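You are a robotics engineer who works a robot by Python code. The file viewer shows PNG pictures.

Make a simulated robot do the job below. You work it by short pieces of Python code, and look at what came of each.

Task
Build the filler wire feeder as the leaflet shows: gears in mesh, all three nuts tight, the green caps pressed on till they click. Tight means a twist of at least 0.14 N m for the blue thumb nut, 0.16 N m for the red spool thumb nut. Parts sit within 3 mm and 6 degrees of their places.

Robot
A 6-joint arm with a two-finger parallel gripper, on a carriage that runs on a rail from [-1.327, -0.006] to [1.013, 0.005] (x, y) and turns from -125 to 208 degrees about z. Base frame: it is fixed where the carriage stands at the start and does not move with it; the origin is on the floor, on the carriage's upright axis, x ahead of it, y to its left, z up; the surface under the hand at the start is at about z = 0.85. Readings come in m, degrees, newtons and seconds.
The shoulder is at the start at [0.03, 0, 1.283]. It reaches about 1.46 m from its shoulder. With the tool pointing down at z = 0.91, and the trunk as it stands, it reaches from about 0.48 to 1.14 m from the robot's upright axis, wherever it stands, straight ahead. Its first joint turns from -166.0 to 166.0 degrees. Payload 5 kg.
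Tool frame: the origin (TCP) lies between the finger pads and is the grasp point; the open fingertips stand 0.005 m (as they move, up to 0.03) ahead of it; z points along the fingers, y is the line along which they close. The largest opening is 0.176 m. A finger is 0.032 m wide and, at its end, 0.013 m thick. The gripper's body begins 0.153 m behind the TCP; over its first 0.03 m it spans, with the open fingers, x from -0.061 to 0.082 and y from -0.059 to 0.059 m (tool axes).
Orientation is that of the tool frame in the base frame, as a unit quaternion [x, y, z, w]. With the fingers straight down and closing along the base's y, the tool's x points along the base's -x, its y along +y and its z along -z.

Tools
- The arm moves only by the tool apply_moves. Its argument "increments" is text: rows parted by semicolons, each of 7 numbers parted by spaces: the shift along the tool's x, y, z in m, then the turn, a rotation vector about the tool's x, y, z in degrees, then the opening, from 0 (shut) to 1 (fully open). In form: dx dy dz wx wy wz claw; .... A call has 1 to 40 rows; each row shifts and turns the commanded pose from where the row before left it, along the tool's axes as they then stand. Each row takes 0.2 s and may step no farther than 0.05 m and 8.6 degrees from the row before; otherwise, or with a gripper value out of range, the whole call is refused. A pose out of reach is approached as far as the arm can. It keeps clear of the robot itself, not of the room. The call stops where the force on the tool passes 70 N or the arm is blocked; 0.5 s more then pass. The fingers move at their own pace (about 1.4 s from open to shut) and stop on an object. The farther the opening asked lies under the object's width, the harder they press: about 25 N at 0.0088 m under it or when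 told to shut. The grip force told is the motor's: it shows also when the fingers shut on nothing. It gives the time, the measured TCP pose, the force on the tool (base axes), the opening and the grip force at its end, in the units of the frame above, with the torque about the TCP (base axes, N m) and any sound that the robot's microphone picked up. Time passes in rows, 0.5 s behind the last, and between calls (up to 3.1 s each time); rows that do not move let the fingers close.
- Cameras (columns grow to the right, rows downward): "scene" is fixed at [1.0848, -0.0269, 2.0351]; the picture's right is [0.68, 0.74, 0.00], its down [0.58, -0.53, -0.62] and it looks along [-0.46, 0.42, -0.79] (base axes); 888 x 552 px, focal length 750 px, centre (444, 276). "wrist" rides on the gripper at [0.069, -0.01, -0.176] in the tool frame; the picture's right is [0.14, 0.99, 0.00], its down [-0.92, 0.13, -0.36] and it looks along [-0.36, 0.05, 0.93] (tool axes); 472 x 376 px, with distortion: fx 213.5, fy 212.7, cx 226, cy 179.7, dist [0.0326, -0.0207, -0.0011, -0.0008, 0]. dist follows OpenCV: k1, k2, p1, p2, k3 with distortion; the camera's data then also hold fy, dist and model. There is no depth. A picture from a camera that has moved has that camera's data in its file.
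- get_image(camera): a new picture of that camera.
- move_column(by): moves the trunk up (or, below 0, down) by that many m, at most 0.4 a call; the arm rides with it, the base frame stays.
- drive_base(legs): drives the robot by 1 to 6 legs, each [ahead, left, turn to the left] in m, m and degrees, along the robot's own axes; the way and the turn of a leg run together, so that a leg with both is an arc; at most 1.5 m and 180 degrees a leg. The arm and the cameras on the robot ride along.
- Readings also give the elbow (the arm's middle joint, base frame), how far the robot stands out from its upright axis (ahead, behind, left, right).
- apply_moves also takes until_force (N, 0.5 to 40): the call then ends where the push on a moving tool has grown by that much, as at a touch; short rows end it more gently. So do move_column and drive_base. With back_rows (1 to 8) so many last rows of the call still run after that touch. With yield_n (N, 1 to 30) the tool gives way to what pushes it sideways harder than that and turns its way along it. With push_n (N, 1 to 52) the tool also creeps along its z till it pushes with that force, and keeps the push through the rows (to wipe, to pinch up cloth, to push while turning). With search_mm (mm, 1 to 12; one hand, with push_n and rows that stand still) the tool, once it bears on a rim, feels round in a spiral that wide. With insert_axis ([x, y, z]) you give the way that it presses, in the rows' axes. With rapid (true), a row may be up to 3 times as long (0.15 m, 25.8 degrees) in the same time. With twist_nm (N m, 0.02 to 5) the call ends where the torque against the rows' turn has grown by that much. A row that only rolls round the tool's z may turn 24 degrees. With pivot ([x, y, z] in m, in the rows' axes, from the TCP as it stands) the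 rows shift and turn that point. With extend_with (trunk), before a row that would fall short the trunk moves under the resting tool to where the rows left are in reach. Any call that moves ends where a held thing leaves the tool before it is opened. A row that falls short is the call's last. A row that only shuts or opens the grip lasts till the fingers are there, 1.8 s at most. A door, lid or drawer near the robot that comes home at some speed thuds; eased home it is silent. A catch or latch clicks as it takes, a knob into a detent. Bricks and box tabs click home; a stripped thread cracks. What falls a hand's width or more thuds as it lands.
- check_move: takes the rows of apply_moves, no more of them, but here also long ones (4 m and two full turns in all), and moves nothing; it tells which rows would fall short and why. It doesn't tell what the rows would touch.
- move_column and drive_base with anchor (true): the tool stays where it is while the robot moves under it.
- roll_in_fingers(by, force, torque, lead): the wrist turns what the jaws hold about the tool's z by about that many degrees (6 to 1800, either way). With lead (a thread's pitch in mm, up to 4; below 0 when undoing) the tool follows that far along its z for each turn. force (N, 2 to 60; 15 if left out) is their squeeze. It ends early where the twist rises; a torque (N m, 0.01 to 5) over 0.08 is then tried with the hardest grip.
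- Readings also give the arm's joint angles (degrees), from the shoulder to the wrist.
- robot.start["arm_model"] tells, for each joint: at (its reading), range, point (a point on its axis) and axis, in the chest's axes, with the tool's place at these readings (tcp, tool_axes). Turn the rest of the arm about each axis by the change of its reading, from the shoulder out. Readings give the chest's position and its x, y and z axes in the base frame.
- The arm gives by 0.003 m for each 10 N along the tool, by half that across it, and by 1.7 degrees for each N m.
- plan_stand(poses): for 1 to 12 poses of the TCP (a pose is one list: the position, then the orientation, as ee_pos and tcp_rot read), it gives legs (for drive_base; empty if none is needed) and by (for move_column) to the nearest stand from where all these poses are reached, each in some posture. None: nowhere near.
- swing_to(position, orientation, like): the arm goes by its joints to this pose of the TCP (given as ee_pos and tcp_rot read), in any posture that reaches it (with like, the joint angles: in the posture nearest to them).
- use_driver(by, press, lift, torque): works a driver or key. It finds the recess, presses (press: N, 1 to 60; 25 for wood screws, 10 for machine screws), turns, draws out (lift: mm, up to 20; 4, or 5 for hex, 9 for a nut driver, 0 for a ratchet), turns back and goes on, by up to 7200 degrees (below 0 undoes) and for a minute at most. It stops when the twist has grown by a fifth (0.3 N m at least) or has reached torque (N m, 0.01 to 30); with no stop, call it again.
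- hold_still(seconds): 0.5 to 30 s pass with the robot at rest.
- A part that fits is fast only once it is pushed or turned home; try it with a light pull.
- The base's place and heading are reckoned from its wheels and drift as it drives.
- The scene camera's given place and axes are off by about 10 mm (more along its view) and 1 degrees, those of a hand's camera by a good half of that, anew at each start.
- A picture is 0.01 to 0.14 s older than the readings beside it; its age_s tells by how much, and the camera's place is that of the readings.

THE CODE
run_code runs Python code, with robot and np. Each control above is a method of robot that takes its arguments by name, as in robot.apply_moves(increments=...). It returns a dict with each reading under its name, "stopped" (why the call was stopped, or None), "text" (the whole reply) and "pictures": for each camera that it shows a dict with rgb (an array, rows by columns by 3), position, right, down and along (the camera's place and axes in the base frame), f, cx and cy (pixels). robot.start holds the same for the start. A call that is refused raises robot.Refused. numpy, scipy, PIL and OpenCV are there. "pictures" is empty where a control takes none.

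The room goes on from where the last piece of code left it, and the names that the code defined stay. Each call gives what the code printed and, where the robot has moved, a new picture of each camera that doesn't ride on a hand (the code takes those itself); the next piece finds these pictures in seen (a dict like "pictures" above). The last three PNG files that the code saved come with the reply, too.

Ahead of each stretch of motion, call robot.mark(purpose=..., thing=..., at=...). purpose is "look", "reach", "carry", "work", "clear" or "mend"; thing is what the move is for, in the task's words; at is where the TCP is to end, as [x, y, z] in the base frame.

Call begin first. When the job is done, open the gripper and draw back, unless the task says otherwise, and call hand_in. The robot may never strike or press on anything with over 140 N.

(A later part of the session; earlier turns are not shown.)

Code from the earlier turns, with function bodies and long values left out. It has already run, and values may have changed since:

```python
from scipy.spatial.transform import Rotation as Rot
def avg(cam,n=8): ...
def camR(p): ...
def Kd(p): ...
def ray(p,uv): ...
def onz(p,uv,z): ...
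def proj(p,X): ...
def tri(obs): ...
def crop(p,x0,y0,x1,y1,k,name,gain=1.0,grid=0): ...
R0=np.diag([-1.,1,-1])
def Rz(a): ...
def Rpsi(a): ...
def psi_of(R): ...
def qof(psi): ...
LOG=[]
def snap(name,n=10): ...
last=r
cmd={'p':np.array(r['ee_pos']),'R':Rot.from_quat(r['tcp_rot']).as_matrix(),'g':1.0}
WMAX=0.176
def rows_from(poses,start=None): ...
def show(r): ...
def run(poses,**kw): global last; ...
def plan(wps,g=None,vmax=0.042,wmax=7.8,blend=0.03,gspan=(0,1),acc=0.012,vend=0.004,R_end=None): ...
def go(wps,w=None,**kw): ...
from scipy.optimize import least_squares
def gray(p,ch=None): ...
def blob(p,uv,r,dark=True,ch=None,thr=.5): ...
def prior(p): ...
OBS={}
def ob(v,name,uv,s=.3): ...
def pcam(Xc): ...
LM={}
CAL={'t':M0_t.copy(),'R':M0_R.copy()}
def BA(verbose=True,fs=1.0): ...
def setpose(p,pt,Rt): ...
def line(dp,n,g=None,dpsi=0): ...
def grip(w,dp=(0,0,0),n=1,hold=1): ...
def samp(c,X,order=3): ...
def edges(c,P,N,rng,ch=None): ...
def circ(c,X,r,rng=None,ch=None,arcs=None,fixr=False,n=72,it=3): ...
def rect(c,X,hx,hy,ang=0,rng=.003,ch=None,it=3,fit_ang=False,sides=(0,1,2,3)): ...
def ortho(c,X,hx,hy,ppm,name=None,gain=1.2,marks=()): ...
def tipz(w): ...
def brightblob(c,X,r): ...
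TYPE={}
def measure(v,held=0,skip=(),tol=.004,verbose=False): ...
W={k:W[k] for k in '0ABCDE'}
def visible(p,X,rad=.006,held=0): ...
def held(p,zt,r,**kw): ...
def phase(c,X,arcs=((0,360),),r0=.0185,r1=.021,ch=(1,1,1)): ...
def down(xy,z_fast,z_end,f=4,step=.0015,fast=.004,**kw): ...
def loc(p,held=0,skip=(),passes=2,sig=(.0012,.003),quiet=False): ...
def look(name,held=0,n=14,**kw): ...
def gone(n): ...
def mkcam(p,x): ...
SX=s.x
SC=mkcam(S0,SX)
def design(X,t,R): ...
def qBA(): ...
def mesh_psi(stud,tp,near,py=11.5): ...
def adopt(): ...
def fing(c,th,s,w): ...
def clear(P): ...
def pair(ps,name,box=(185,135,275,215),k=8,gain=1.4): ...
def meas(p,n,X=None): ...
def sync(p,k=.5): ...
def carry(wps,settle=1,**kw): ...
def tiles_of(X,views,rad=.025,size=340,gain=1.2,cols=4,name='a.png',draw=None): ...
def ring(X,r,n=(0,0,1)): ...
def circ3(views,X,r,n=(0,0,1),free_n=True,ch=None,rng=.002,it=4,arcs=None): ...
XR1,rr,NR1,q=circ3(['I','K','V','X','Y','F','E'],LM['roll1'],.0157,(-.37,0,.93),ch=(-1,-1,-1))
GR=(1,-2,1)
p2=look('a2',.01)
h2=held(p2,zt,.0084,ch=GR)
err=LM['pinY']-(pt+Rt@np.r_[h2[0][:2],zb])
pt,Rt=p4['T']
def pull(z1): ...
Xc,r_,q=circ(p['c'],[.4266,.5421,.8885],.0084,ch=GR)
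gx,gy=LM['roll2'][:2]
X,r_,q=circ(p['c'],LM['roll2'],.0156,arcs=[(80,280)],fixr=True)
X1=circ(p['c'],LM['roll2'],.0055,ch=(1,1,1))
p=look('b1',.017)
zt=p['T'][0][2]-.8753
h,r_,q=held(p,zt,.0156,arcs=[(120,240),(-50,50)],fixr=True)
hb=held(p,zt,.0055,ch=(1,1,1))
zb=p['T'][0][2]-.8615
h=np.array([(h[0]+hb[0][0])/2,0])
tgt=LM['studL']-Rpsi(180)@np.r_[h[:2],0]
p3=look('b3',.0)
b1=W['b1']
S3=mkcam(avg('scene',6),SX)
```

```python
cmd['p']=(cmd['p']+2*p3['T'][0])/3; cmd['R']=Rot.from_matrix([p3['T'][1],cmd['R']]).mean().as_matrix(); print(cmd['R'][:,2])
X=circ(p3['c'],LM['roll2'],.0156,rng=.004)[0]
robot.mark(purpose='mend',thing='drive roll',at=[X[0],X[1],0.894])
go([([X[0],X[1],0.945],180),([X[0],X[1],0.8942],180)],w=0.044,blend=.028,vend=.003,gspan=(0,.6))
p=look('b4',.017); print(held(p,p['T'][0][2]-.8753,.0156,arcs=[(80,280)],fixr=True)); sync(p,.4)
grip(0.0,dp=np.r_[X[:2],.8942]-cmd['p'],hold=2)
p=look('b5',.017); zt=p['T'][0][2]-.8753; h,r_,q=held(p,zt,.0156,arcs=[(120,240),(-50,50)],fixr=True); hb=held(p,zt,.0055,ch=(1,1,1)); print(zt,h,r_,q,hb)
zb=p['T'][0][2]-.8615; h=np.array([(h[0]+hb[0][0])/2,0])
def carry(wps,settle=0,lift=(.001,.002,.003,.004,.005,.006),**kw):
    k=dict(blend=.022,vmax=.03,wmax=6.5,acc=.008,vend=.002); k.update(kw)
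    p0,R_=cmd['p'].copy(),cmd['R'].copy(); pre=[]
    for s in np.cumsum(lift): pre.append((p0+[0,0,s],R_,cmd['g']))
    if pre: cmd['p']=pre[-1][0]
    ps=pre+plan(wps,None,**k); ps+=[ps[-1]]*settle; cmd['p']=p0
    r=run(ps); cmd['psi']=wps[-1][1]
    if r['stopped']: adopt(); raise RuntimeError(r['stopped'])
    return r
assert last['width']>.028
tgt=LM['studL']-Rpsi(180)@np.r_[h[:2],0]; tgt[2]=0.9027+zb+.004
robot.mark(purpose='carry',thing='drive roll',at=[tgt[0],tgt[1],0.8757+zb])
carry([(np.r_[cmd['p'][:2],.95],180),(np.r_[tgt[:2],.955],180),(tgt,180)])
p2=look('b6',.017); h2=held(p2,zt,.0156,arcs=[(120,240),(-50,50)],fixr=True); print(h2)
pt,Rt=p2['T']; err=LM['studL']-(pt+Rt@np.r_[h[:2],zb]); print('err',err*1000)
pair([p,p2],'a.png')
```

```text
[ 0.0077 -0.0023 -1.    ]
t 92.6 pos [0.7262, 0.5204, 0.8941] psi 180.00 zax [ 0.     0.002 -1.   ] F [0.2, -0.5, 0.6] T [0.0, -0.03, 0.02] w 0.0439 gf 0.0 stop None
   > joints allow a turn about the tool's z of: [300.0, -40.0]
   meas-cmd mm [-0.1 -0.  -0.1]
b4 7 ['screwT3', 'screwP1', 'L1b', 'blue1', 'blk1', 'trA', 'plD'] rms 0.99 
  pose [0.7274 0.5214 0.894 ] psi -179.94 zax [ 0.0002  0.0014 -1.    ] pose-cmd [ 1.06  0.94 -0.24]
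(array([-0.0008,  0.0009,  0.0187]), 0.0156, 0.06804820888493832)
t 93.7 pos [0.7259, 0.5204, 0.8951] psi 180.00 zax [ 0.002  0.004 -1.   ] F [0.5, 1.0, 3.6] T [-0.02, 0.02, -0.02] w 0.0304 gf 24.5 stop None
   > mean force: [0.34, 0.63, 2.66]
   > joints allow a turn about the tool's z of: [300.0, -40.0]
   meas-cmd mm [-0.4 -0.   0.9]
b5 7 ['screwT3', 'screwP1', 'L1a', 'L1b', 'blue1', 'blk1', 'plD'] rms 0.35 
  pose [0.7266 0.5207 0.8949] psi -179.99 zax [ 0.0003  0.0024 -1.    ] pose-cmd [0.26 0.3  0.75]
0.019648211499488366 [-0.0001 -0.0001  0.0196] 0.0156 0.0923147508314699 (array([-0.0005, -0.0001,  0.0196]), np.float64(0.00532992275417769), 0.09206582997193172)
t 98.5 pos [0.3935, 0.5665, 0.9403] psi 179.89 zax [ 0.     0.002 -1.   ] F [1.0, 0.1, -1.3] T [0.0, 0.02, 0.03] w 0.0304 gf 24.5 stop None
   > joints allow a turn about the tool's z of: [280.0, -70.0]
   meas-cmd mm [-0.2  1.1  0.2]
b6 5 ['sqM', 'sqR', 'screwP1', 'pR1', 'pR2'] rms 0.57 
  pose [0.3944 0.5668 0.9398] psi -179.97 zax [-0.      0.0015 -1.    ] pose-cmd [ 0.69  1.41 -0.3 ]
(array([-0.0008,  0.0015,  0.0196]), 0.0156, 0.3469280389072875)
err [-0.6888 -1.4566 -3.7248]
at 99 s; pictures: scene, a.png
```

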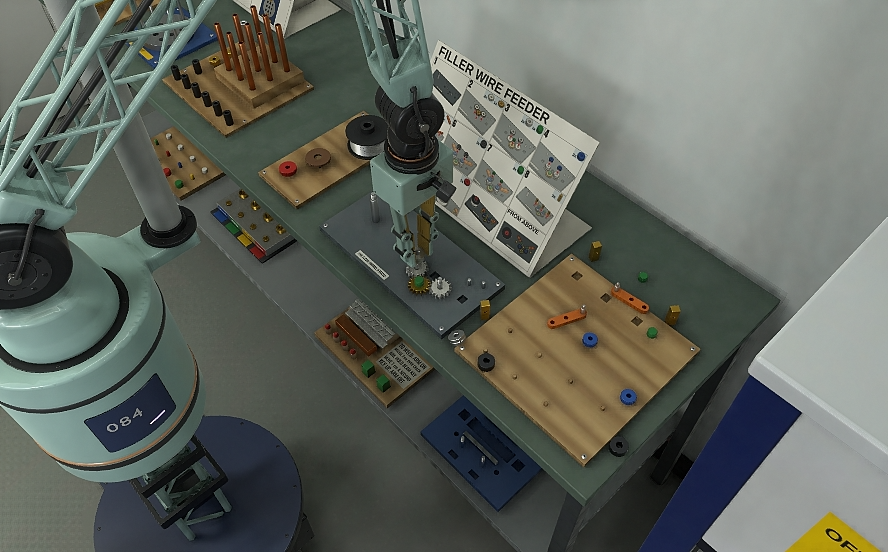

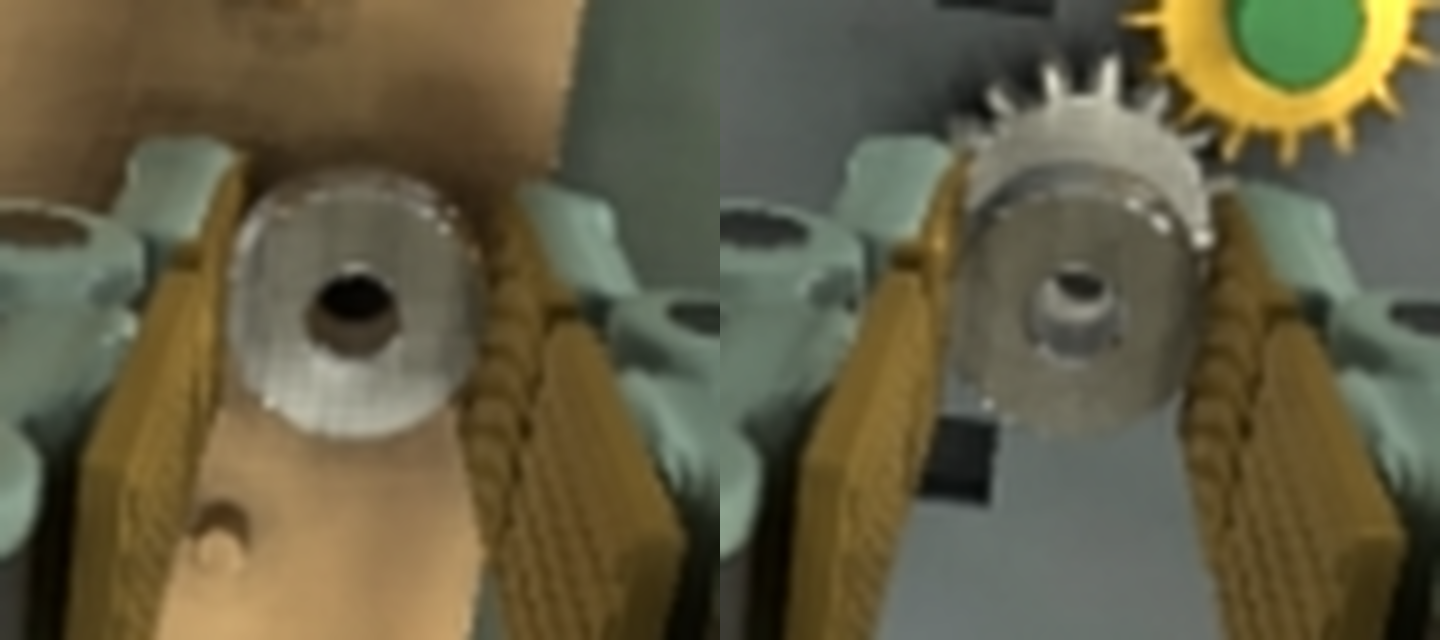

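```python
sync(p2,.65)
r=down(tgt,0.9375,0.905,f=7,step=.0025)
p3=look('b7',.017); pt,Rt=p3['T']; print('bottom',pt+Rt@np.r_[h[:2],zb],LM['studL'])
# can the arm lean the hand to the tilted roll?
Rl=Rot.from_euler('y',-27.9,degrees=True).as_matrix(); print(Rl@[0,0,1],NR1)
for ps in(180,0):
    Rg=Rl@Rpsi(ps); pg=XR1+NR1*.0205
    rows=rows_from([(np.r_[cmd['p'][:2],.96],cmd['R'],.25),(pg+NR1*.05,Rg,.25),(pg,Rg,.25)])
    print(ps,robot.check_move(increments=rows)['text'])
```

```text
t 101.8 pos [0.3928, 0.564, 0.9096] psi 180.00 zax [ 0.     0.004 -1.   ] F [-0.9, 0.1, -0.1] T [0.05, -0.02, -0.02] w 0.0304 gf 24.7 stop stopped in row 14: the force on the tool changed by as much as was asked; the commanded pose now lies on the row's line, as far along as the tool got
   > joints allow a turn about the tool's z of: [280.0, -70.0]
   > stopped in row 14: the force on the tool changed by as much as was asked; the commanded pose now lies on the row's line, as far along as the tool got
   meas-cmd mm [-0.9 -1.4  4.6]
   stop z 0.9096 0.9093
b7 4 ['sqM', 'sqR', 'screwP1', 'pR1'] rms 0.94 
  pose [0.3939 0.5653 0.9094] psi -179.98 zax [ 0.0005  0.0027 -1.    ] pose-cmd [ 0.21 -0.11 -0.01]
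bottom [0.3937 0.5654 0.876 ] [0.3934 0.5654 0.9027]
[-0.4679  0.      0.8838] [-0.4685  0.0022  0.8835]
180 every row is in reach
0 would fall short: row 2 (row 2: the arm can't take that pose from this posture; short by 0.122 m and 154.0 degrees; another posture of the arm reaches the last pose; with extend_with the robot looks for a place from which the rows are in reach)
at 102 s; pictures: scene
```

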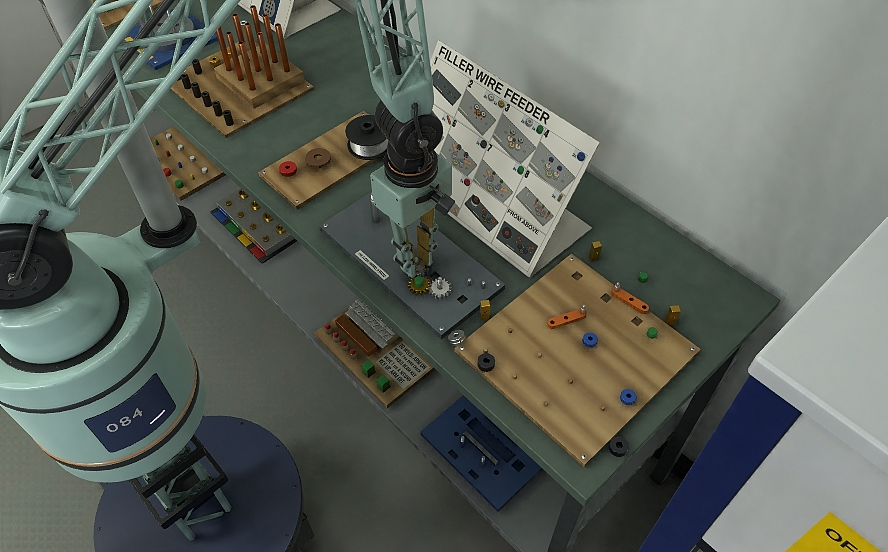

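```python
AM=robot.start['arm_model']
def fk(q):
    Rm=np.eye(3); t=np.zeros(3)
    for a,pt,ax,qi in zip(AM['at'],AM['point'],AM['axis'],q):
        if not np.any(ax): continue
        Rj=Rot.from_rotvec(np.array(ax)/np.linalg.norm(ax)*(qi-a),degrees=True).as_matrix()
        t=t+Rm@(np.array(pt)-Rj@pt); Rm=Rm@Rj
    return Rm@AM['tcp']+t+np.array([.2069,.0013,1.2828]),Rm@np.array(AM['tool_axes']).T
def ikpath(ps):
    q=np.array(last['joint angles'],float); out=[]
    for p,R,g in ps:
        def f(x):
            a,B=fk(x); return np.r_[(a-p)*1000,Rot.from_matrix(B@R.T).as_rotvec()*300,(x-q)*.002]
        q=least_squares(f,q).x; out.append(q.copy())
    return np.array(out)
def plan6(wps,g=None,gspan=(0,1),**kw):
    """waypoints with lean about y (deg): (pos, lean); psi stays"""
    psi=cmd['psi']; save=(cmd['R'],cmd['psi'])
    lean0=cmd.get('lean',0); cmd['R']=Rpsi(lean0); cmd['psi']=lean0
    ps=plan(wps,g,gspan=gspan,**kw); cmd['R'],cmd['psi']=save
    return [(p,Rot.from_euler('y',psi_of(R),degrees=True).as_matrix()@Rpsi(psi),gg) for p,R,gg in ps]
robot.mark(purpose='clear',thing='drive roll',at=[0.3937,0.5654,0.96])
grip(0.042)
pg=XR1+NR1*.0205
ps=plan6([(np.r_[cmd['p'][:2],.962],0),(pg+NR1*.072,-27.9),(pg+NR1*.018,-27.9)],0.044/WMAX,blend=.022,vmax=.03,wmax=5,vend=.003)
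Q_=ikpath(ps); print(np.round(Q_[:,[0,1,3,4,5,6]],0))
print(robot.check_move(increments=rows_from(ps))['text'])
```

```text
t 102.6 pos [0.3927, 0.564, 0.9096] psi 180.00 zax [ 0.     0.002 -1.   ] F [0.5, -0.3, 0.8] T [-0.02, 0.03, -0.02] w 0.042 gf 0.1 stop None
   > mean force: [0.17, -0.18, -0.1]
   > joints allow a turn about the tool's z of: [280.0, -70.0]
   meas-cmd mm [-1.  -1.4  0.2]
[[ -74.   45.  129.    0.    6. -106.]
 [ -74.   43.  129.    0.    8. -106.]
 [ -75.   41.  130.  -12.   10.  -94.]
 [ -75.   40.  131.  -43.   10.  -63.]
 [ -76.   41.  132.  -69.   12.  -37.]
 [ -76.   41.  133.  -85.   15.  -20.]
 [ -76.   42.  134.  -95.   20.  -10.]
 [ -77.   44.  135. -101.   25.   -2.]
 [ -76.   46.  136. -107.   28.    4.]
 [ -75.   48.  135. -111.   29.    6.]
 [ -74.   49.  135. -113.   29.    8.]
 [ -74.   50.  135. -113.   29.    8.]]
every row is in reach
at 103 s; pictures: scene
```

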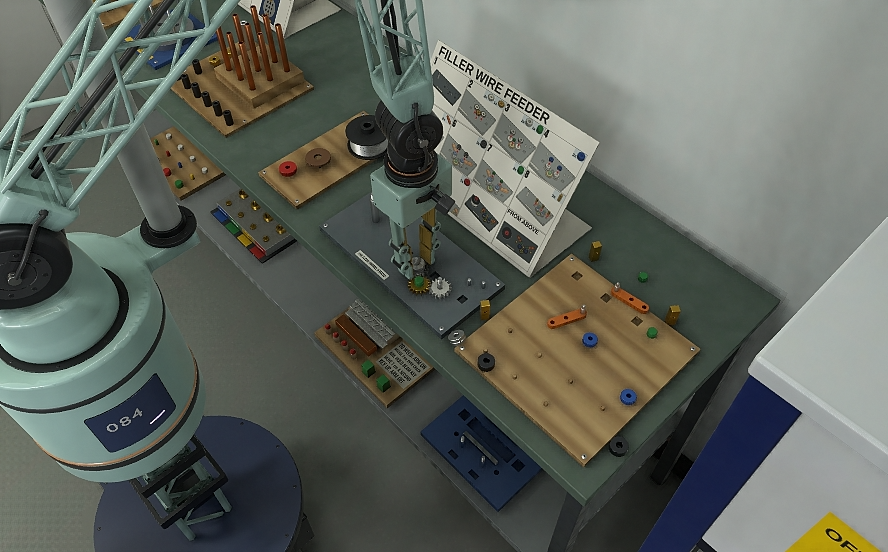

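```python
ps=plan6([(np.r_[cmd['p'][:2],.964],0),(pg+NR1*.075,-27.9),(pg+NR1*.018,-27.9)],0.044/WMAX,blend=.022,vmax=.02,wmax=2.6,vend=.003,acc=.008)
Q_=ikpath(ps); print(len(ps),np.abs(np.diff(Q_,axis=0)).max(0))
robot.mark(purpose='reach',thing='drive roll',at=list(pg))
r=run(ps); cmd['lean']=-27.9; print(r['joint angles'])
p=look('c0',.0)
X,rr,n_,q=circ3(['I','K','V','X','Y','F','E','c0'],XR1,.0155,NR1,ch=(-1,-1,-1)); print(X,rr,n_,q)
print('in tool',p['T'][1].T@(X-p['T'][0]),p['T'][1].T@n_)
tiles_of(X,['c0'],rad=.06,size=900,cols=1,gain=1.4,draw=[ring(X,rr,n_)])
```

```text
18 [ 0.888   1.9301  0.      0.6774 16.9582  2.7661 17.0612]
t 106.7 pos [0.5382, 0.5159, 0.9026] psi -179.81 zax [ 0.4714  0.0049 -0.8819] F [-0.6, 0.8, 1.1] T [-0.03, -0.01, 0.01] w 0.044 gf 0.0 stop None
   > joints allow a turn about the tool's z of: [160.0, -180.0]
   meas-cmd mm [-0.8  0.  -0.6]
[-74.5, 49.7, 0.0, 134.7, -113.4, 29.5, 8.7]
c0 8 ['screwT3', 'screwP1', 'screwP2', 'L1a', 'L1b', 'blk1', 'plC', 'pR2'] rms 0.64 
  pose [0.5384 0.5159 0.9028] psi -179.69 zax [ 0.4706  0.0034 -0.8823] pose-cmd [-0.69 -0.01 -0.36]
[0.5571 0.5158 0.8692] 0.015472568670345067 [-0.4685 -0.0006  0.8834] 0.11563192979338238
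in tool [0.0007 0.0002 0.0385] [ 0.0024 -0.0027 -1.    ]
at 107 s; pictures: scene, a.png
```

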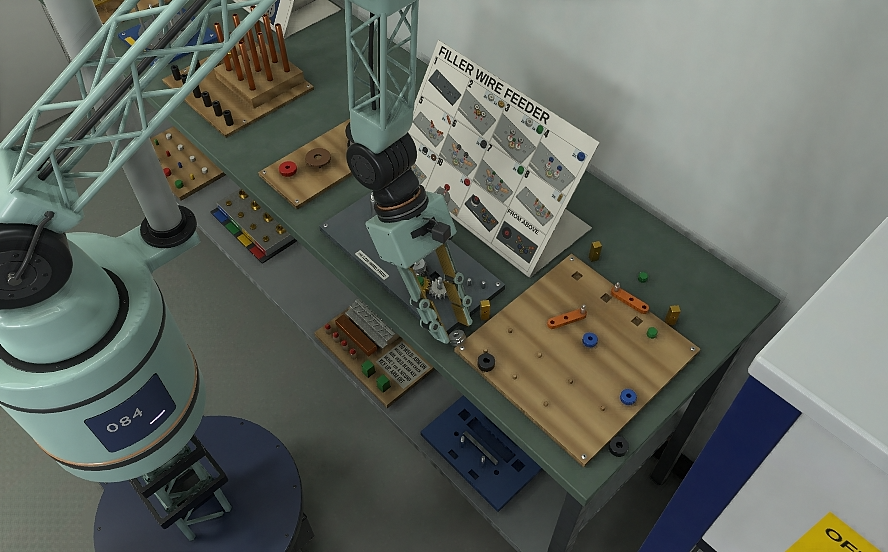

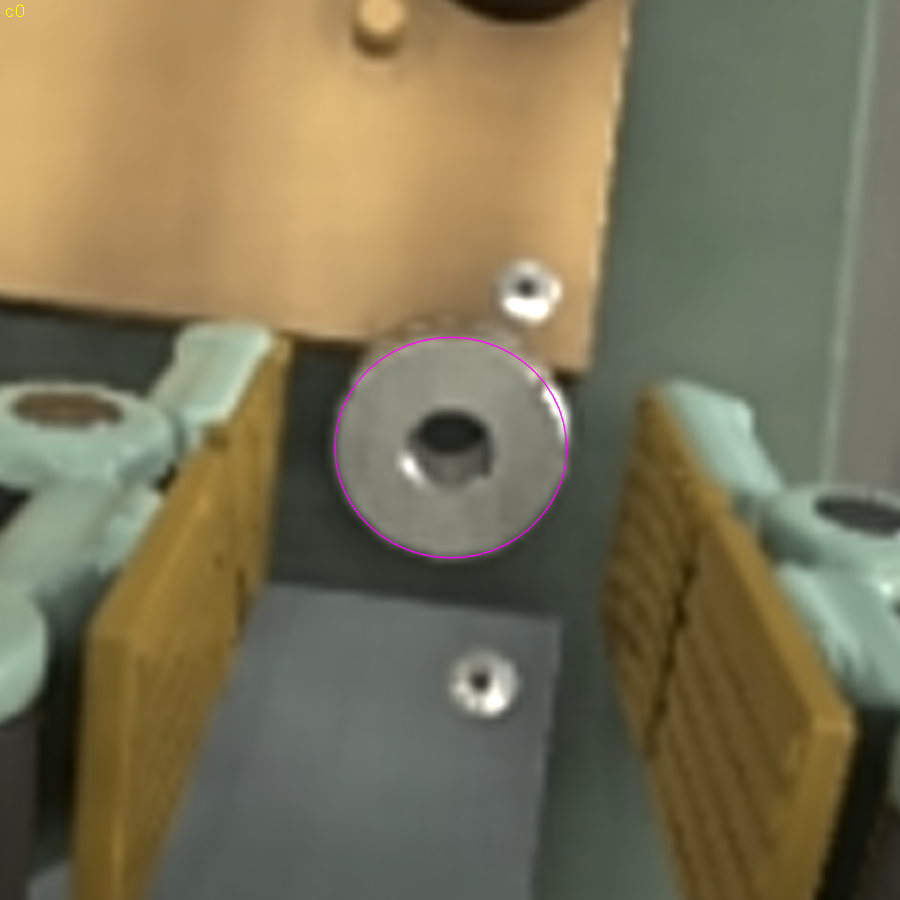

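```python
sync(p,.6)
p0=cmd['p'].copy(); pg=XR1+NR1*.0205
r=run([(p0+(pg-p0)*f,cmd['R'],cmd['g']) for f in (.2,.42,.64,.82,.94,1)],until_force=4)
assert not r['stopped']
grip(0.02,hold=2)
p=look('c1',.017)
def heldT(p,zt,r,**kw):
    """circle fit in the tool's own frame (z flipped up)"""
    Rc=R0@CAL['R']; c=dict(p['c']); c.pop('spl',None); c.update(position=R0@CAL['t'],right=Rc[:,0],down=Rc[:,1],along=Rc[:,2])
    Y,rr,q=circ(c,[0,0,-zt],r,**kw); return R0.T@Y,rr,q
zt=(p['T'][1].T@(XR1-p['T'][0]))[2]; h=heldT(p,zt,.0155,arcs=[(-60,60)],fixr=True); hb=heldT(p,zt,.0054,ch=(1,1,1)); print(zt,h,hb)
pair([W['b5'],p],'a.png')
```

```text
t 108.2 pos [0.5473, 0.5165, 0.8876] psi -179.94 zax [ 0.4714  0.0044 -0.8819] F [-0.1, -0.3, -0.6] T [-0.04, 0.0, 0.01] w 0.044 gf 0.0 stop None
   > joints allow a turn about the tool's z of: [160.0, -180.0]
   meas-cmd mm [-0.2  0.7  0.3]
t 109.2 pos [0.5471, 0.5164, 0.8877] psi -179.81 zax [ 0.4714  0.0049 -0.8819] F [-0.4, 0.6, -0.5] T [0.0, 0.05, 0.02] w 0.031 gf 24.9 stop None
   > mean force: [-0.09, 0.21, 0.04]
   > joints allow a turn about the tool's z of: [160.0, -180.0]
   meas-cmd mm [-0.4  0.6  0.4]
c1 6 ['screwP2', 'L1a', 'L1b', 'blk1', 'plC', 'pR2'] rms 0.37 
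  pose [0.5487 0.5162 0.8871] psi -179.69 zax [ 0.4703  0.0036 -0.8825] pose-cmd [ 1.21  0.42 -0.14]
0.019800434044333355 (array([-0.0008,  0.0002,  0.0198]), 0.0155, 0.07859563858157992) (array([-0.0015,  0.0002,  0.0198]), np.float64(0.0060709269687013205), 0.072868390360015)
at 109 s; pictures: scene, a.png
```

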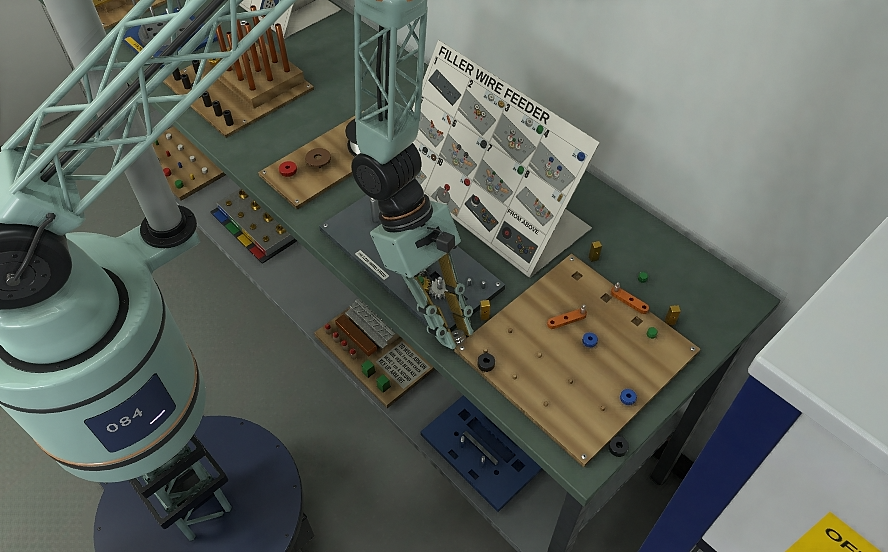

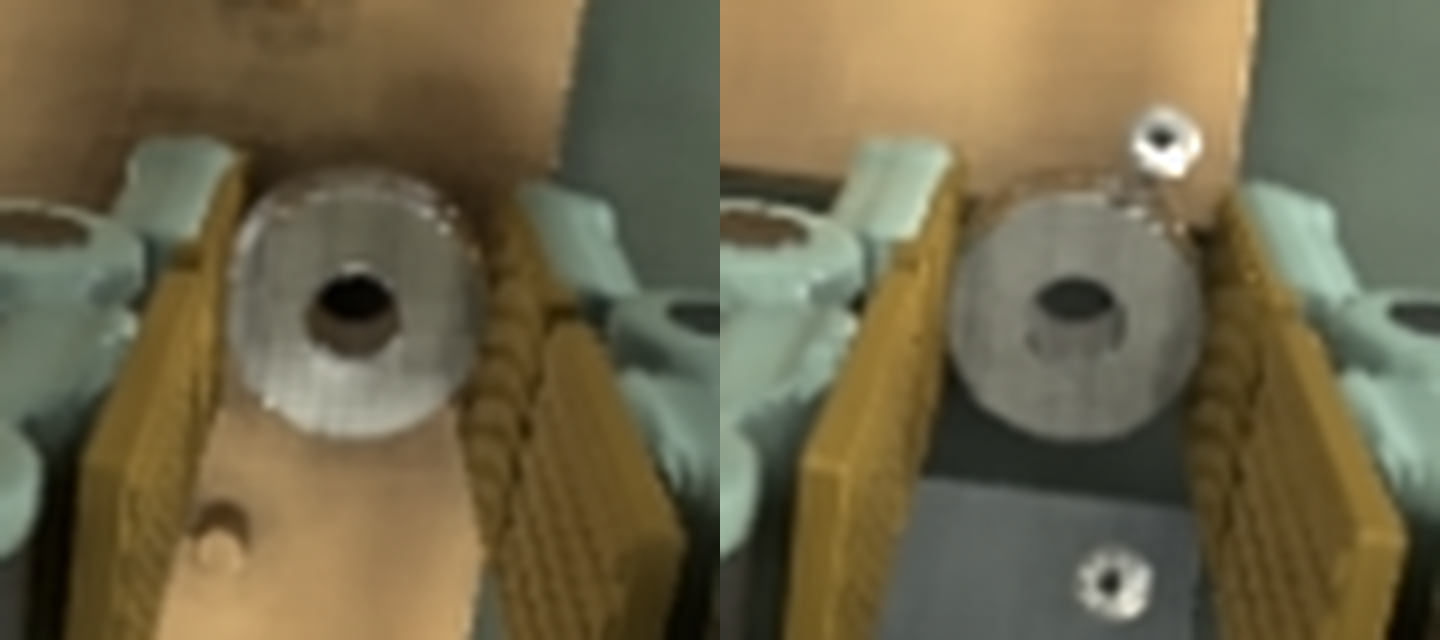

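```python
sync(p,.3); h=np.array([-.0009,0]); zb=zt+.0138
tgt=LM['studR']-Rpsi(180)@np.r_[h,0]; tgt[2]=0.9027+zb+.004
p0=cmd['p'].copy(); pre=[(p0+np.array([-.3,0,.954])*s,cmd['R'],cmd['g']) for s in np.cumsum([.001,.002,.003,.004,.005,.006])]
cmd['p']=pre[-1][0]
ps=pre+plan6([(p0+[-.022,.008,.066],-26),(np.r_[tgt[:2],.962],0),(tgt,0)],None,blend=.015,vmax=.02,wmax=2.4,vend=.002,acc=.008); cmd['p']=p0
Q_=ikpath(ps); print(len(ps),np.abs(np.diff(Q_,axis=0)).max(0),Q_[-1])
robot.mark(purpose='carry',thing='drive roll',at=[tgt[0],tgt[1],0.8757+zb])
r=run(ps); print(r['joint angles'])
if r['stopped']: adopt(); raise RuntimeError(r['stopped'])
cmd['lean']=0
p2=look('c2',.017); print(heldT(p2,zt,.0155,arcs=[(-60,60)],fixr=True))
pt,Rt=p2['T']; err=LM['studR']-(pt+Rt@np.r_[h[:2],zb]); print('err',err*1000)
pair([p,p2],'a.png')
```

```text
23 [ 0.5717  2.02    0.      0.7758 14.716   2.6397 15.1305] [ -68.3665   42.9869    0.      126.3453    0.0183   10.6712 -111.6523]
t 114.1 pos [0.4617, 0.5662, 0.9403] psi 179.89 zax [ 0.006 -0.    -1.   ] F [-0.1, 0.6, -1.2] T [0.07, -0.02, 0.02] w 0.031 gf 24.2 stop None
   > joints allow a turn about the tool's z of: [280.0, -60.0]
   meas-cmd mm [ 0.9  0.5 -0. ]
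[-68.6, 43.0, 0.0, 126.4, -2.1, 10.5, -109.2]
c2 9 ['sqR', 'screwT3', 'screwP1', 'screwP2', 'trA', 'plC', 'plD', 'pR1', 'pR2'] rms 1.62 
  pose [0.4623 0.5654 0.941 ] psi 179.96 zax [ 0.006  -0.0016 -1.    ] pose-cmd [ 1.5  -0.27  0.73]
(array([-0.001 , -0.0001,  0.0198]), 0.0155, 0.1209827190435017)
err [-1.7002  0.3199 -4.8153]
at 114 s; pictures: scene, a.png
```

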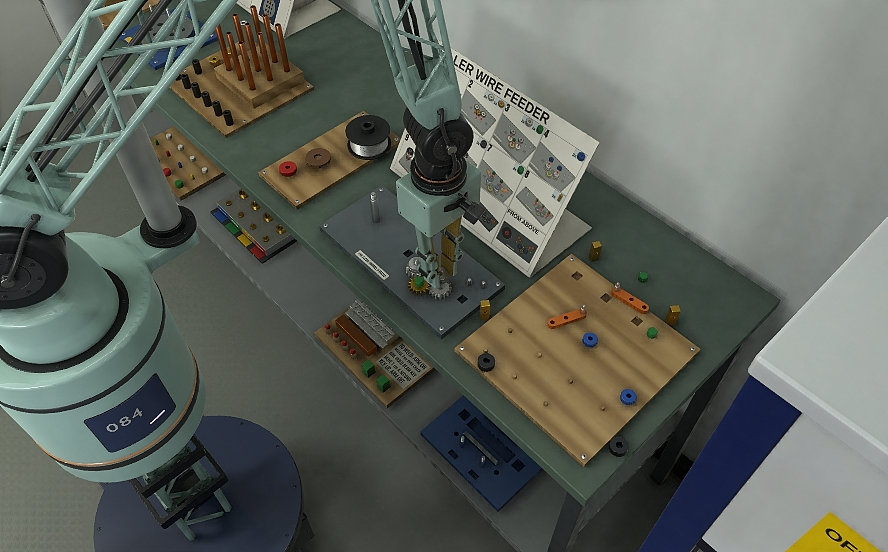

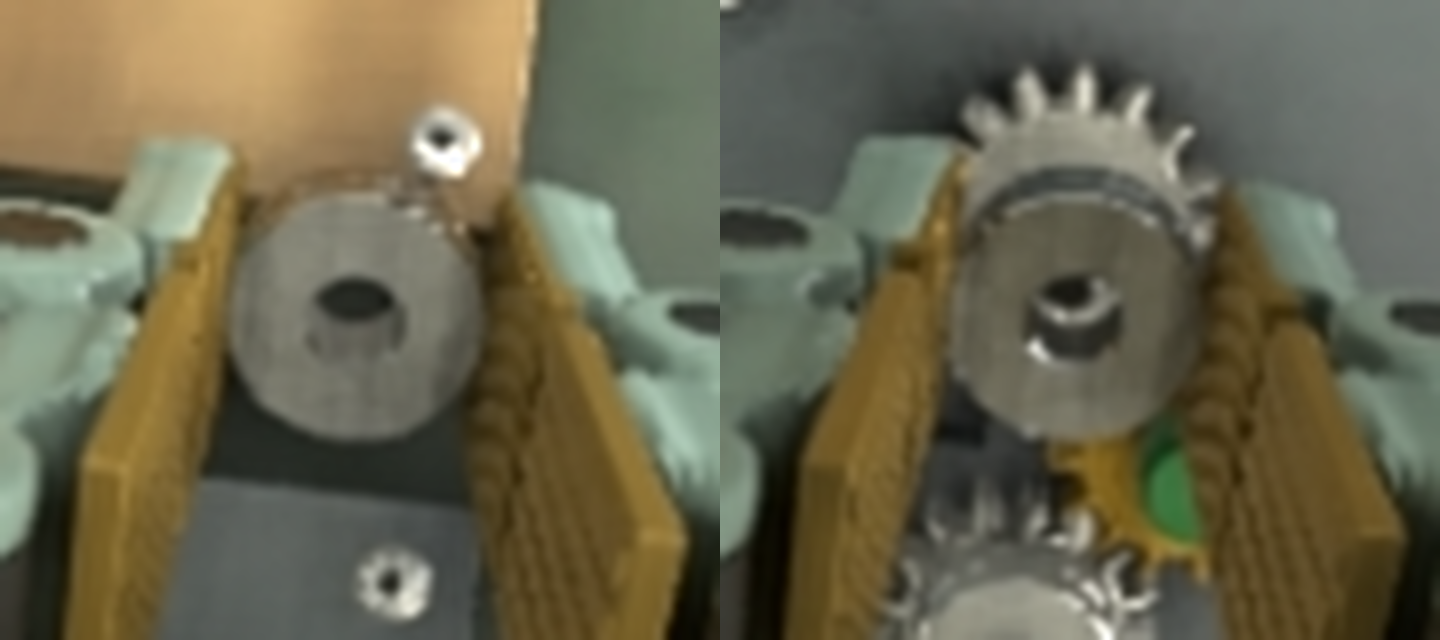

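```python
TYPE.pop('trA',None)
for k in [k for k in OBS if k[1]=='trA' and k[0] not in '0AE']: del OBS[k]
loc(p2); sync(p2,.55)
r=down(tgt,0.938,0.9055,f=7,step=.0025)
p3=look('c3',.017); pt,Rt=p3['T']; print('bottom',pt+Rt@np.r_[h[:2],zb],LM['studR'])
for n in('blue1','blue2'):
    vs=[v for v in ['B','S','U','Z','b0','b3','L'] if visible(W[v],LM[n],.015)]
    print(n,vs,circ3(vs,LM[n],.0138,free_n=True,ch=(1,1,-2),arcs='far'),LM[n])
tiles_of(LM['blue1'],['b0','b3','L','S'],rad=.022,gain=1.6,draw=[ring(LM['blue1'],.014)])
```

```text
c2 8 ['sqR', 'screwT3', 'screwP1', 'screwP2', 'plC', 'plD', 'pR1', 'pR2'] rms 0.38 
  pose [0.4623 0.5654 0.9408] psi 179.93 zax [ 0.0056 -0.0011 -1.    ] pose-cmd [ 1.46 -0.23  0.47]
t 117.5 pos [0.4592, 0.5658, 0.9094] psi 179.89 zax [ 0.006 -0.002 -1.   ] F [0.0, 0.2, 0.1] T [0.03, -0.01, 0.0] w 0.0305 gf 24.5 stop stopped in row 14: the force on the tool changed by as much as was asked; the commanded pose now lies on the row's line, as far along as the tool got
   > joints allow a turn about the tool's z of: [280.0, -60.0]
   > stopped in row 14: the force on the tool changed by as much as was asked; the commanded pose now lies on the row's line, as far along as the tool got
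   meas-cmd mm [-1.6  0.1  3.9]
   stop z 0.9094 0.9097
c3 8 ['sqR', 'screwT3', 'screwP1', 'screwP2', 'plC', 'plD', 'pR1', 'pR2'] rms 0.46 
  pose [0.4603 0.5656 0.9097] psi 179.92 zax [ 0.0048 -0.0015 -1.    ] pose-cmd [-0.53 -0.06  0.17]
bottom [0.4595 0.5655 0.8761] [0.4599 0.5657 0.9026]
blue1 ['S', 'U', 'Z', 'b0', 'b3'] (array([0.7328, 0.6857, 0.8765]), np.float64(0.013388066643633525), array([ 0.0207, -0.0262,  0.9994]), np.float64(0.04001352443097855)) [0.7327 0.6858 0.8774]
blue2 ['S', 'U', 'Z'] (array([0.8542, 0.6443, 0.8755]), np.float64(0.013389110068581607), array([-0.0065,  0.0889,  0.996 ]), np.float64(0.054071401160940474)) [0.8543 0.6442 0.8774]
at 117 s; pictures: scene, a.png
```

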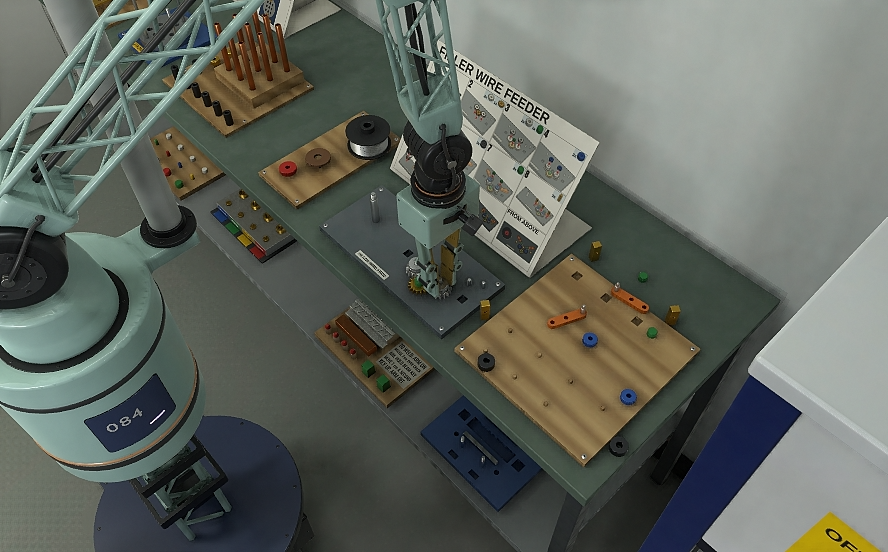

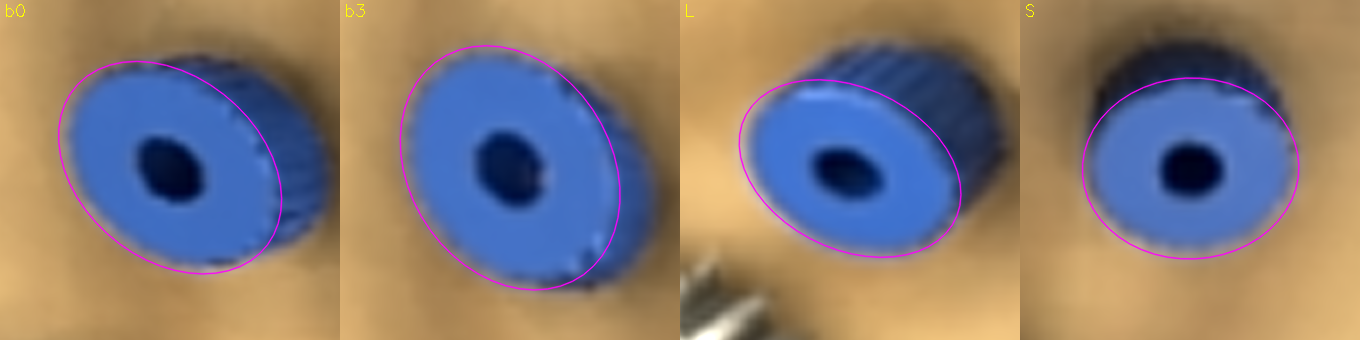

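```python
robot.mark(purpose='clear',thing='drive roll',at=[0.4605,0.5657,0.955])
grip(0.042); sync(p3,.3)
BL=(1,1,-2)
def reach(n,thing,z,psi,w,zt_up=.955,via=None,off=(0,0),zin=.95):
    gx,gy=np.array(LM[n][:2])+off
    robot.mark(purpose='reach',thing=thing,at=[gx,gy,z])
    return go([(np.r_[cmd['p'][:2],zt_up],cmd['psi'])]+(via or [])+[([gx,gy,zin],psi),([gx,gy,z],psi)],w=w,blend=.026,vend=.003,gspan=(.3,.8))
reach('blue1','blue thumb nut',0.8972,205,0.04,zt_up=.958)
p=look('d0',.0); X,r_,q=circ(p['c'],LM['blue1'],.0041,ch=(1,1,1)); X2=circ(p['c'],LM['blue1'],.0134,ch=BL,arcs=[(205-100,205+100)],fixr=True)[0]
print(X,r_,X2,p['T'][1].T@(X-p['T'][0]))
sync(p,.6); gone('blue1')
grip(0.016,dp=np.r_[X[:2],.8972]-cmd['p'],hold=2)
p=look('d1',.015); zt=p['T'][0][2]-.8774; zb=p['T'][0][2]-.8615; hb=heldT(p,zt,.0041,ch=(1,1,1)); print(zt,zb,hb,heldT(p,zt,.0134,ch=BL,arcs=[(-60,60)],fixr=True))
pair([W['d0'],p],'a.png')
```

```text
t 118.0 pos [0.4592, 0.5658, 0.9094] psi 179.89 zax [ 0.006 -0.    -1.   ] F [-0.4, -0.3, 1.1] T [-0.01, -0.01, -0.01] w 0.042 gf 0.1 stop None
   > mean force: [-0.14, 0.1, 0.07]
   > joints allow a turn about the tool's z of: [280.0, -60.0]
   meas-cmd mm [-1.6  0.1 -0.1]
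t 121.2 pos [0.7308, 0.6848, 0.9002] psi -155.18 zax [-0.0015 -0.0024 -1.    ] F [-0.1, 0.2, 0.3] T [0.04, -0.01, 0.02] w 0.0405 gf 0.0 stop None
   > joints allow a turn about the tool's z of: [320.0, -20.0]
   meas-cmd mm [-1.9 -1.   3. ]
d0 12 ['sqR', 'sqT1', 'sqT2', 'sqT3', 'screwT4', 'L1a', 'L2a', 'L2b', 'blue1', 'blue2', 'blk2', 'trD'] rms 0.40 
  pose [0.732  0.6855 0.8997] psi -155.03 zax [ 0.0005  0.0004 -1.    ] pose-cmd [-0.75 -0.23  2.48]
[0.7327 0.6858 0.8774] 0.004379041110365136 [0.7332 0.686  0.8774] [0.0007 0.0001 0.0223]
t 122.3 pos [0.732, 0.6846, 0.8959] psi -155.18 zax [-0.0015 -0.0024 -1.    ] F [0.2, -0.4, 0.2] T [0.0, -0.01, -0.01] w 0.0261 gf 22.4 stop None
   > mean force: [0.13, 0.24, -0.02]
   > joints allow a turn about the tool's z of: [320.0, -20.0]
   meas-cmd mm [-0.7 -1.2 -1.3]
d1 9 ['sqT1', 'sqT2', 'sqT3', 'screwT4', 'L2a', 'L2b', 'blue2', 'blk2', 'trD'] rms 0.43 
  pose [0.7328 0.6862 0.8973] psi -155.04 zax [ 0.0004 -0.0001 -1.    ] pose-cmd [0.08 0.42 0.09]
0.01988791691050995 0.035787916910509865 (array([-0.0003,  0.0001,  0.0199]), np.float64(0.00443967815790501), 0.07136212283262755) (array([0.0003, 0.    , 0.0199]), 0.0134, 0.07523037556161212)
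at 122 s; pictures: scene, a.png
```

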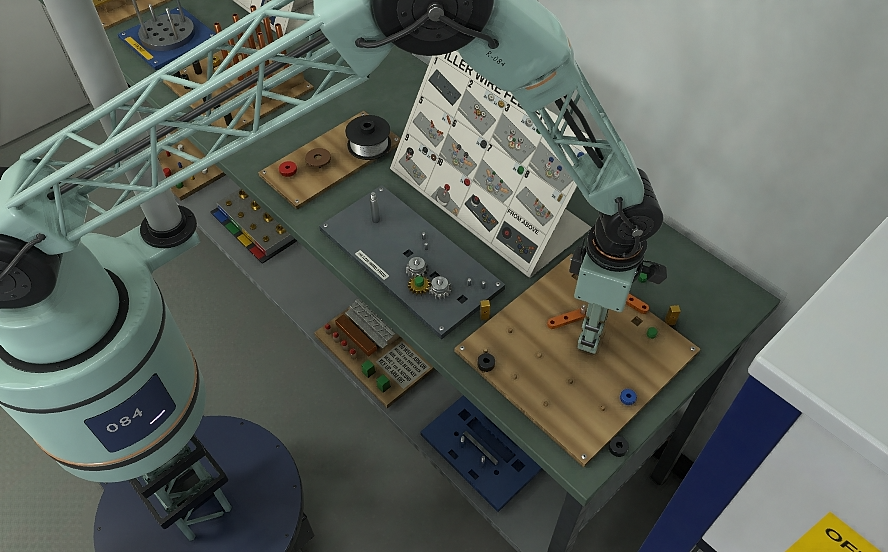

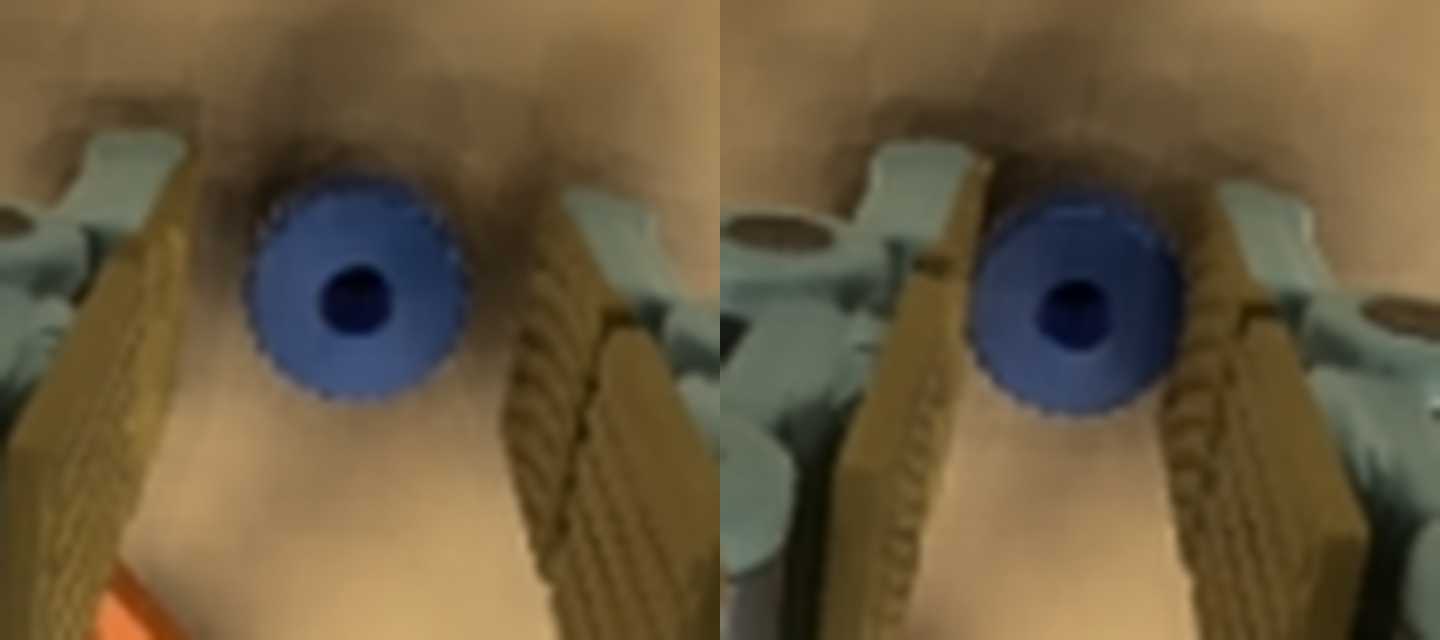

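```python
h=np.array([-.0001,0]); ps=232
tgt=LM['studL']-Rpsi(ps)@np.r_[h,0]; tgt[2]=0.9027+zb+.0035
robot.mark(purpose='carry',thing='blue thumb nut',at=[tgt[0],tgt[1],0.937])
carry([(np.r_[cmd['p'][:2],.952],205),(np.r_[tgt[:2],.96],ps),(tgt,ps)])
p2=look('d2',.015); print(heldT(p2,zt,.0041,ch=(1,1,1)),heldT(p2,zt,.0134,ch=BL,arcs=[(-60,60)],fixr=True))
pt,Rt=p2['T']; err=LM['studL']-(pt+Rt@np.r_[h[:2],zb]); print('err',err*1000)
sync(p2,.6)
r=down(tgt,0.940,0.922,f=4,step=.0012)
p3=look('d3',.015); pt,Rt=p3['T']; print('bottom',pt+Rt@np.r_[h[:2],zb],LM['studL'])
pair([p2,p3],'a.png',gain=1.7)
```

```text
t 127.6 pos [0.3907, 0.5658, 0.9415] psi -128.05 zax [ 0.0018  0.0009 -1.    ] F [-0.5, 0.0, -0.6] T [0.07, 0.0, 0.0] w 0.0261 gf 22.6 stop None
   > joints allow a turn about the tool's z of: [330.0, -20.0]
   meas-cmd mm [-2.8  0.3 -0.5]
d2 9 ['sqM', 'sqR', 'screwT3', 'screwP1', 'plD', 'pL1', 'pL2', 'pR1', 'pR2'] rms 0.55 
  pose [0.393  0.5662 0.9424] psi -128.07 zax [ 0.0015  0.0004 -1.    ] pose-cmd [-0.48  0.68  0.39]
(array([-0.0014,  0.0005,  0.0199]), np.float64(0.0035110376858340075), 0.059193231734511326) (array([ 0.    , -0.0002,  0.0199]), 0.0134, 0.18650700530479014)
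err [ 0.4241 -0.6921 -3.9161]
t 130.2 pos [0.3924, 0.5656, 0.9296] psi -128.05 zax [ 0.0036  0.0018 -1.    ] F [-1.3, 1.0, 0.4] T [-0.04, 0.0, 0.02] w 0.0261 gf 22.1 stop stopped in row 11: the force on the tool changed by as much as was asked; the commanded pose now lies on the row's line, as far along as the tool got
   > joints allow a turn about the tool's z of: [330.0, -20.0]
   > stopped in row 11: the force on the tool changed by as much as was asked; the commanded pose now lies on the row's line, as far along as the tool got
   meas-cmd mm [-1.1  0.1  7.6]
   stop z 0.9296 0.9313
d3 9 ['sqM', 'sqR', 'screwT3', 'screwP1', 'plD', 'pL1', 'pL2', 'pR1', 'pR2'] rms 0.57 
  pose [0.3935 0.5656 0.9309] psi -127.98 zax [ 0.0022  0.0011 -1.    ] pose-cmd [-0.    0.15  0.44]
bottom [0.3935 0.5656 0.8951] [0.3934 0.5654 0.9027]
at 130 s; pictures: scene, a.png
```

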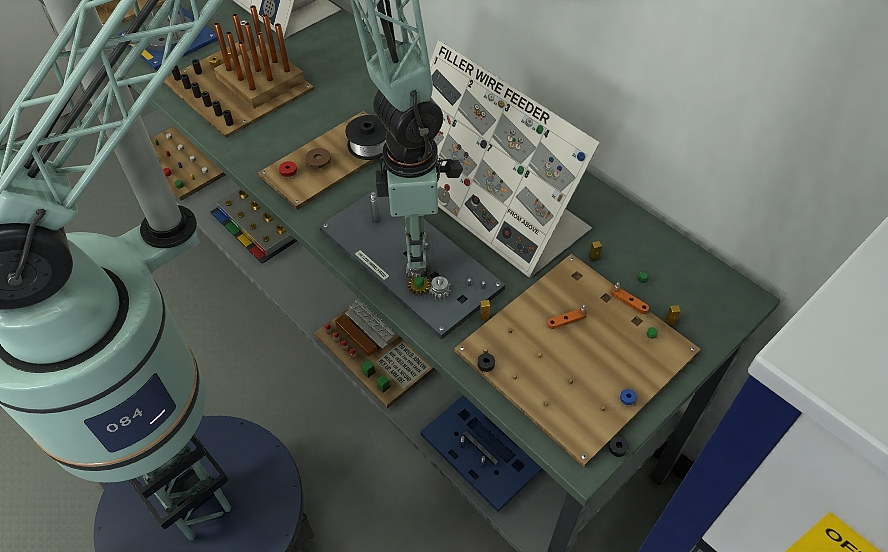

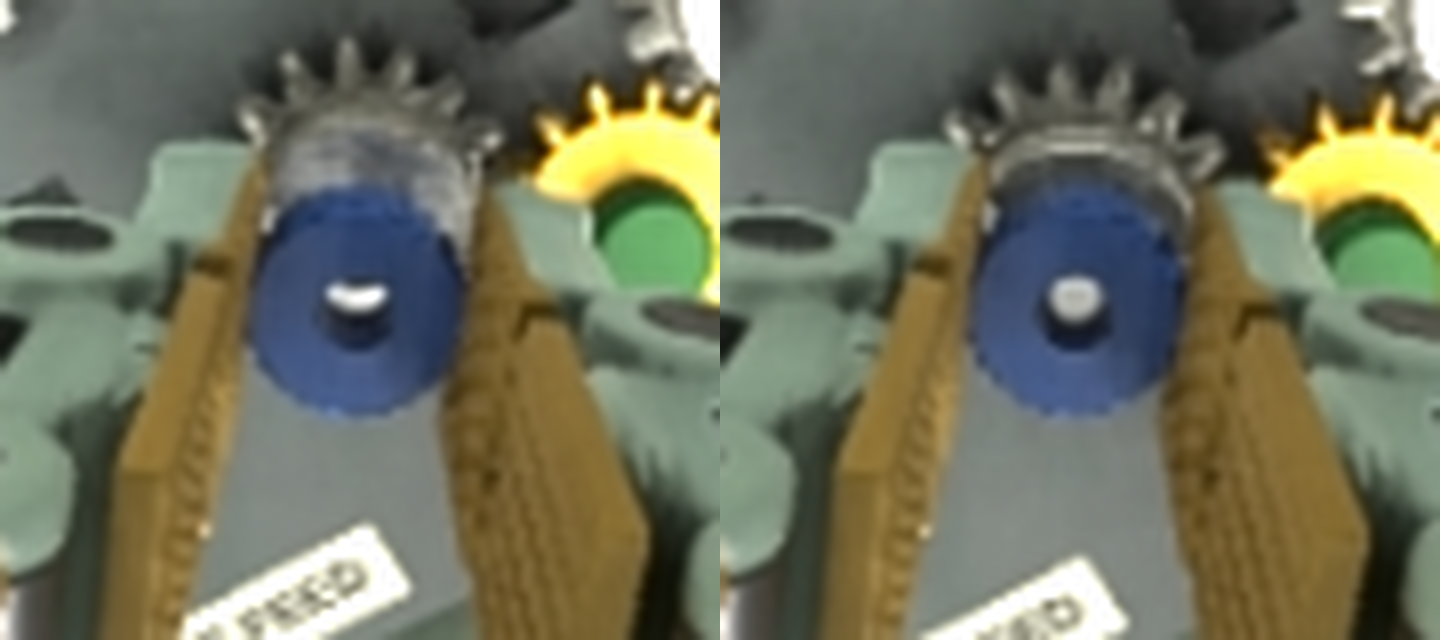

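```python
def turn(deg,step=16,**kw):
    n=int(np.ceil(abs(deg)/step)); g=cmd['g']
    global last
    r=robot.apply_moves(increments='; '.join(['0 0 0 0 0 %.4f %.4f'%(deg/n,g)]*n),**kw); last=r; LOG.append({k:v for k,v in r.items() if k!='pictures'}); show(r)
    if not r['stopped']: cmd['psi']-=deg
    else:
        a=psi_of(Rot.from_quat(r['tcp_rot']).as_matrix()); cmd['psi']=a+360*round((-r['joint angles'][0]-r['joint angles'][6]-r['joint angles'][4]-a)/360)
    cmd['R']=Rpsi(cmd['psi']); cmd['p'][2]=r['ee_pos'][2]
    return r
robot.mark(purpose='work',thing='blue thumb nut',at=[0.3935,0.5655,0.9254])
r=turn(320,push_n=4,twist_nm=0.15); print(r['joint angles'],cmd['psi'])
p4=look('d4',.015); pt,Rt=p4['T']; print('bottom',pt+Rt@np.r_[h[:2],zb])
pair([p3,p4],'a.png',gain=1.7)
```

```text
t 135.9 pos [0.3925, 0.5642, 0.9273] psi -87.73 zax [ 0.0069  0.01   -0.9999] F [-3.3, 1.8, 3.3] T [0.28, 0.14, 0.04] w 0.0252 gf 21.1 stop None
   > joints allow a turn about the tool's z of: [10.0, -340.0]
[-74.7, 43.6, 0.0, 129.6, -1.1, 6.0, 163.6] -88
d4 11 ['sqL', 'sqR', 'screwT3', 'screwP2', 'blk1', 'plC', 'labB', 'pL1', 'pL2', 'pR1', 'pR2'] rms 0.79 
  pose [0.3933 0.5651 0.9279] psi -87.78 zax [ 0.0063  0.0095 -0.9999] pose-cmd [-0.24 -0.36  0.62]
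bottom [0.3935 0.5654 0.8921]
at 136 s; pictures: scene, a.png
```

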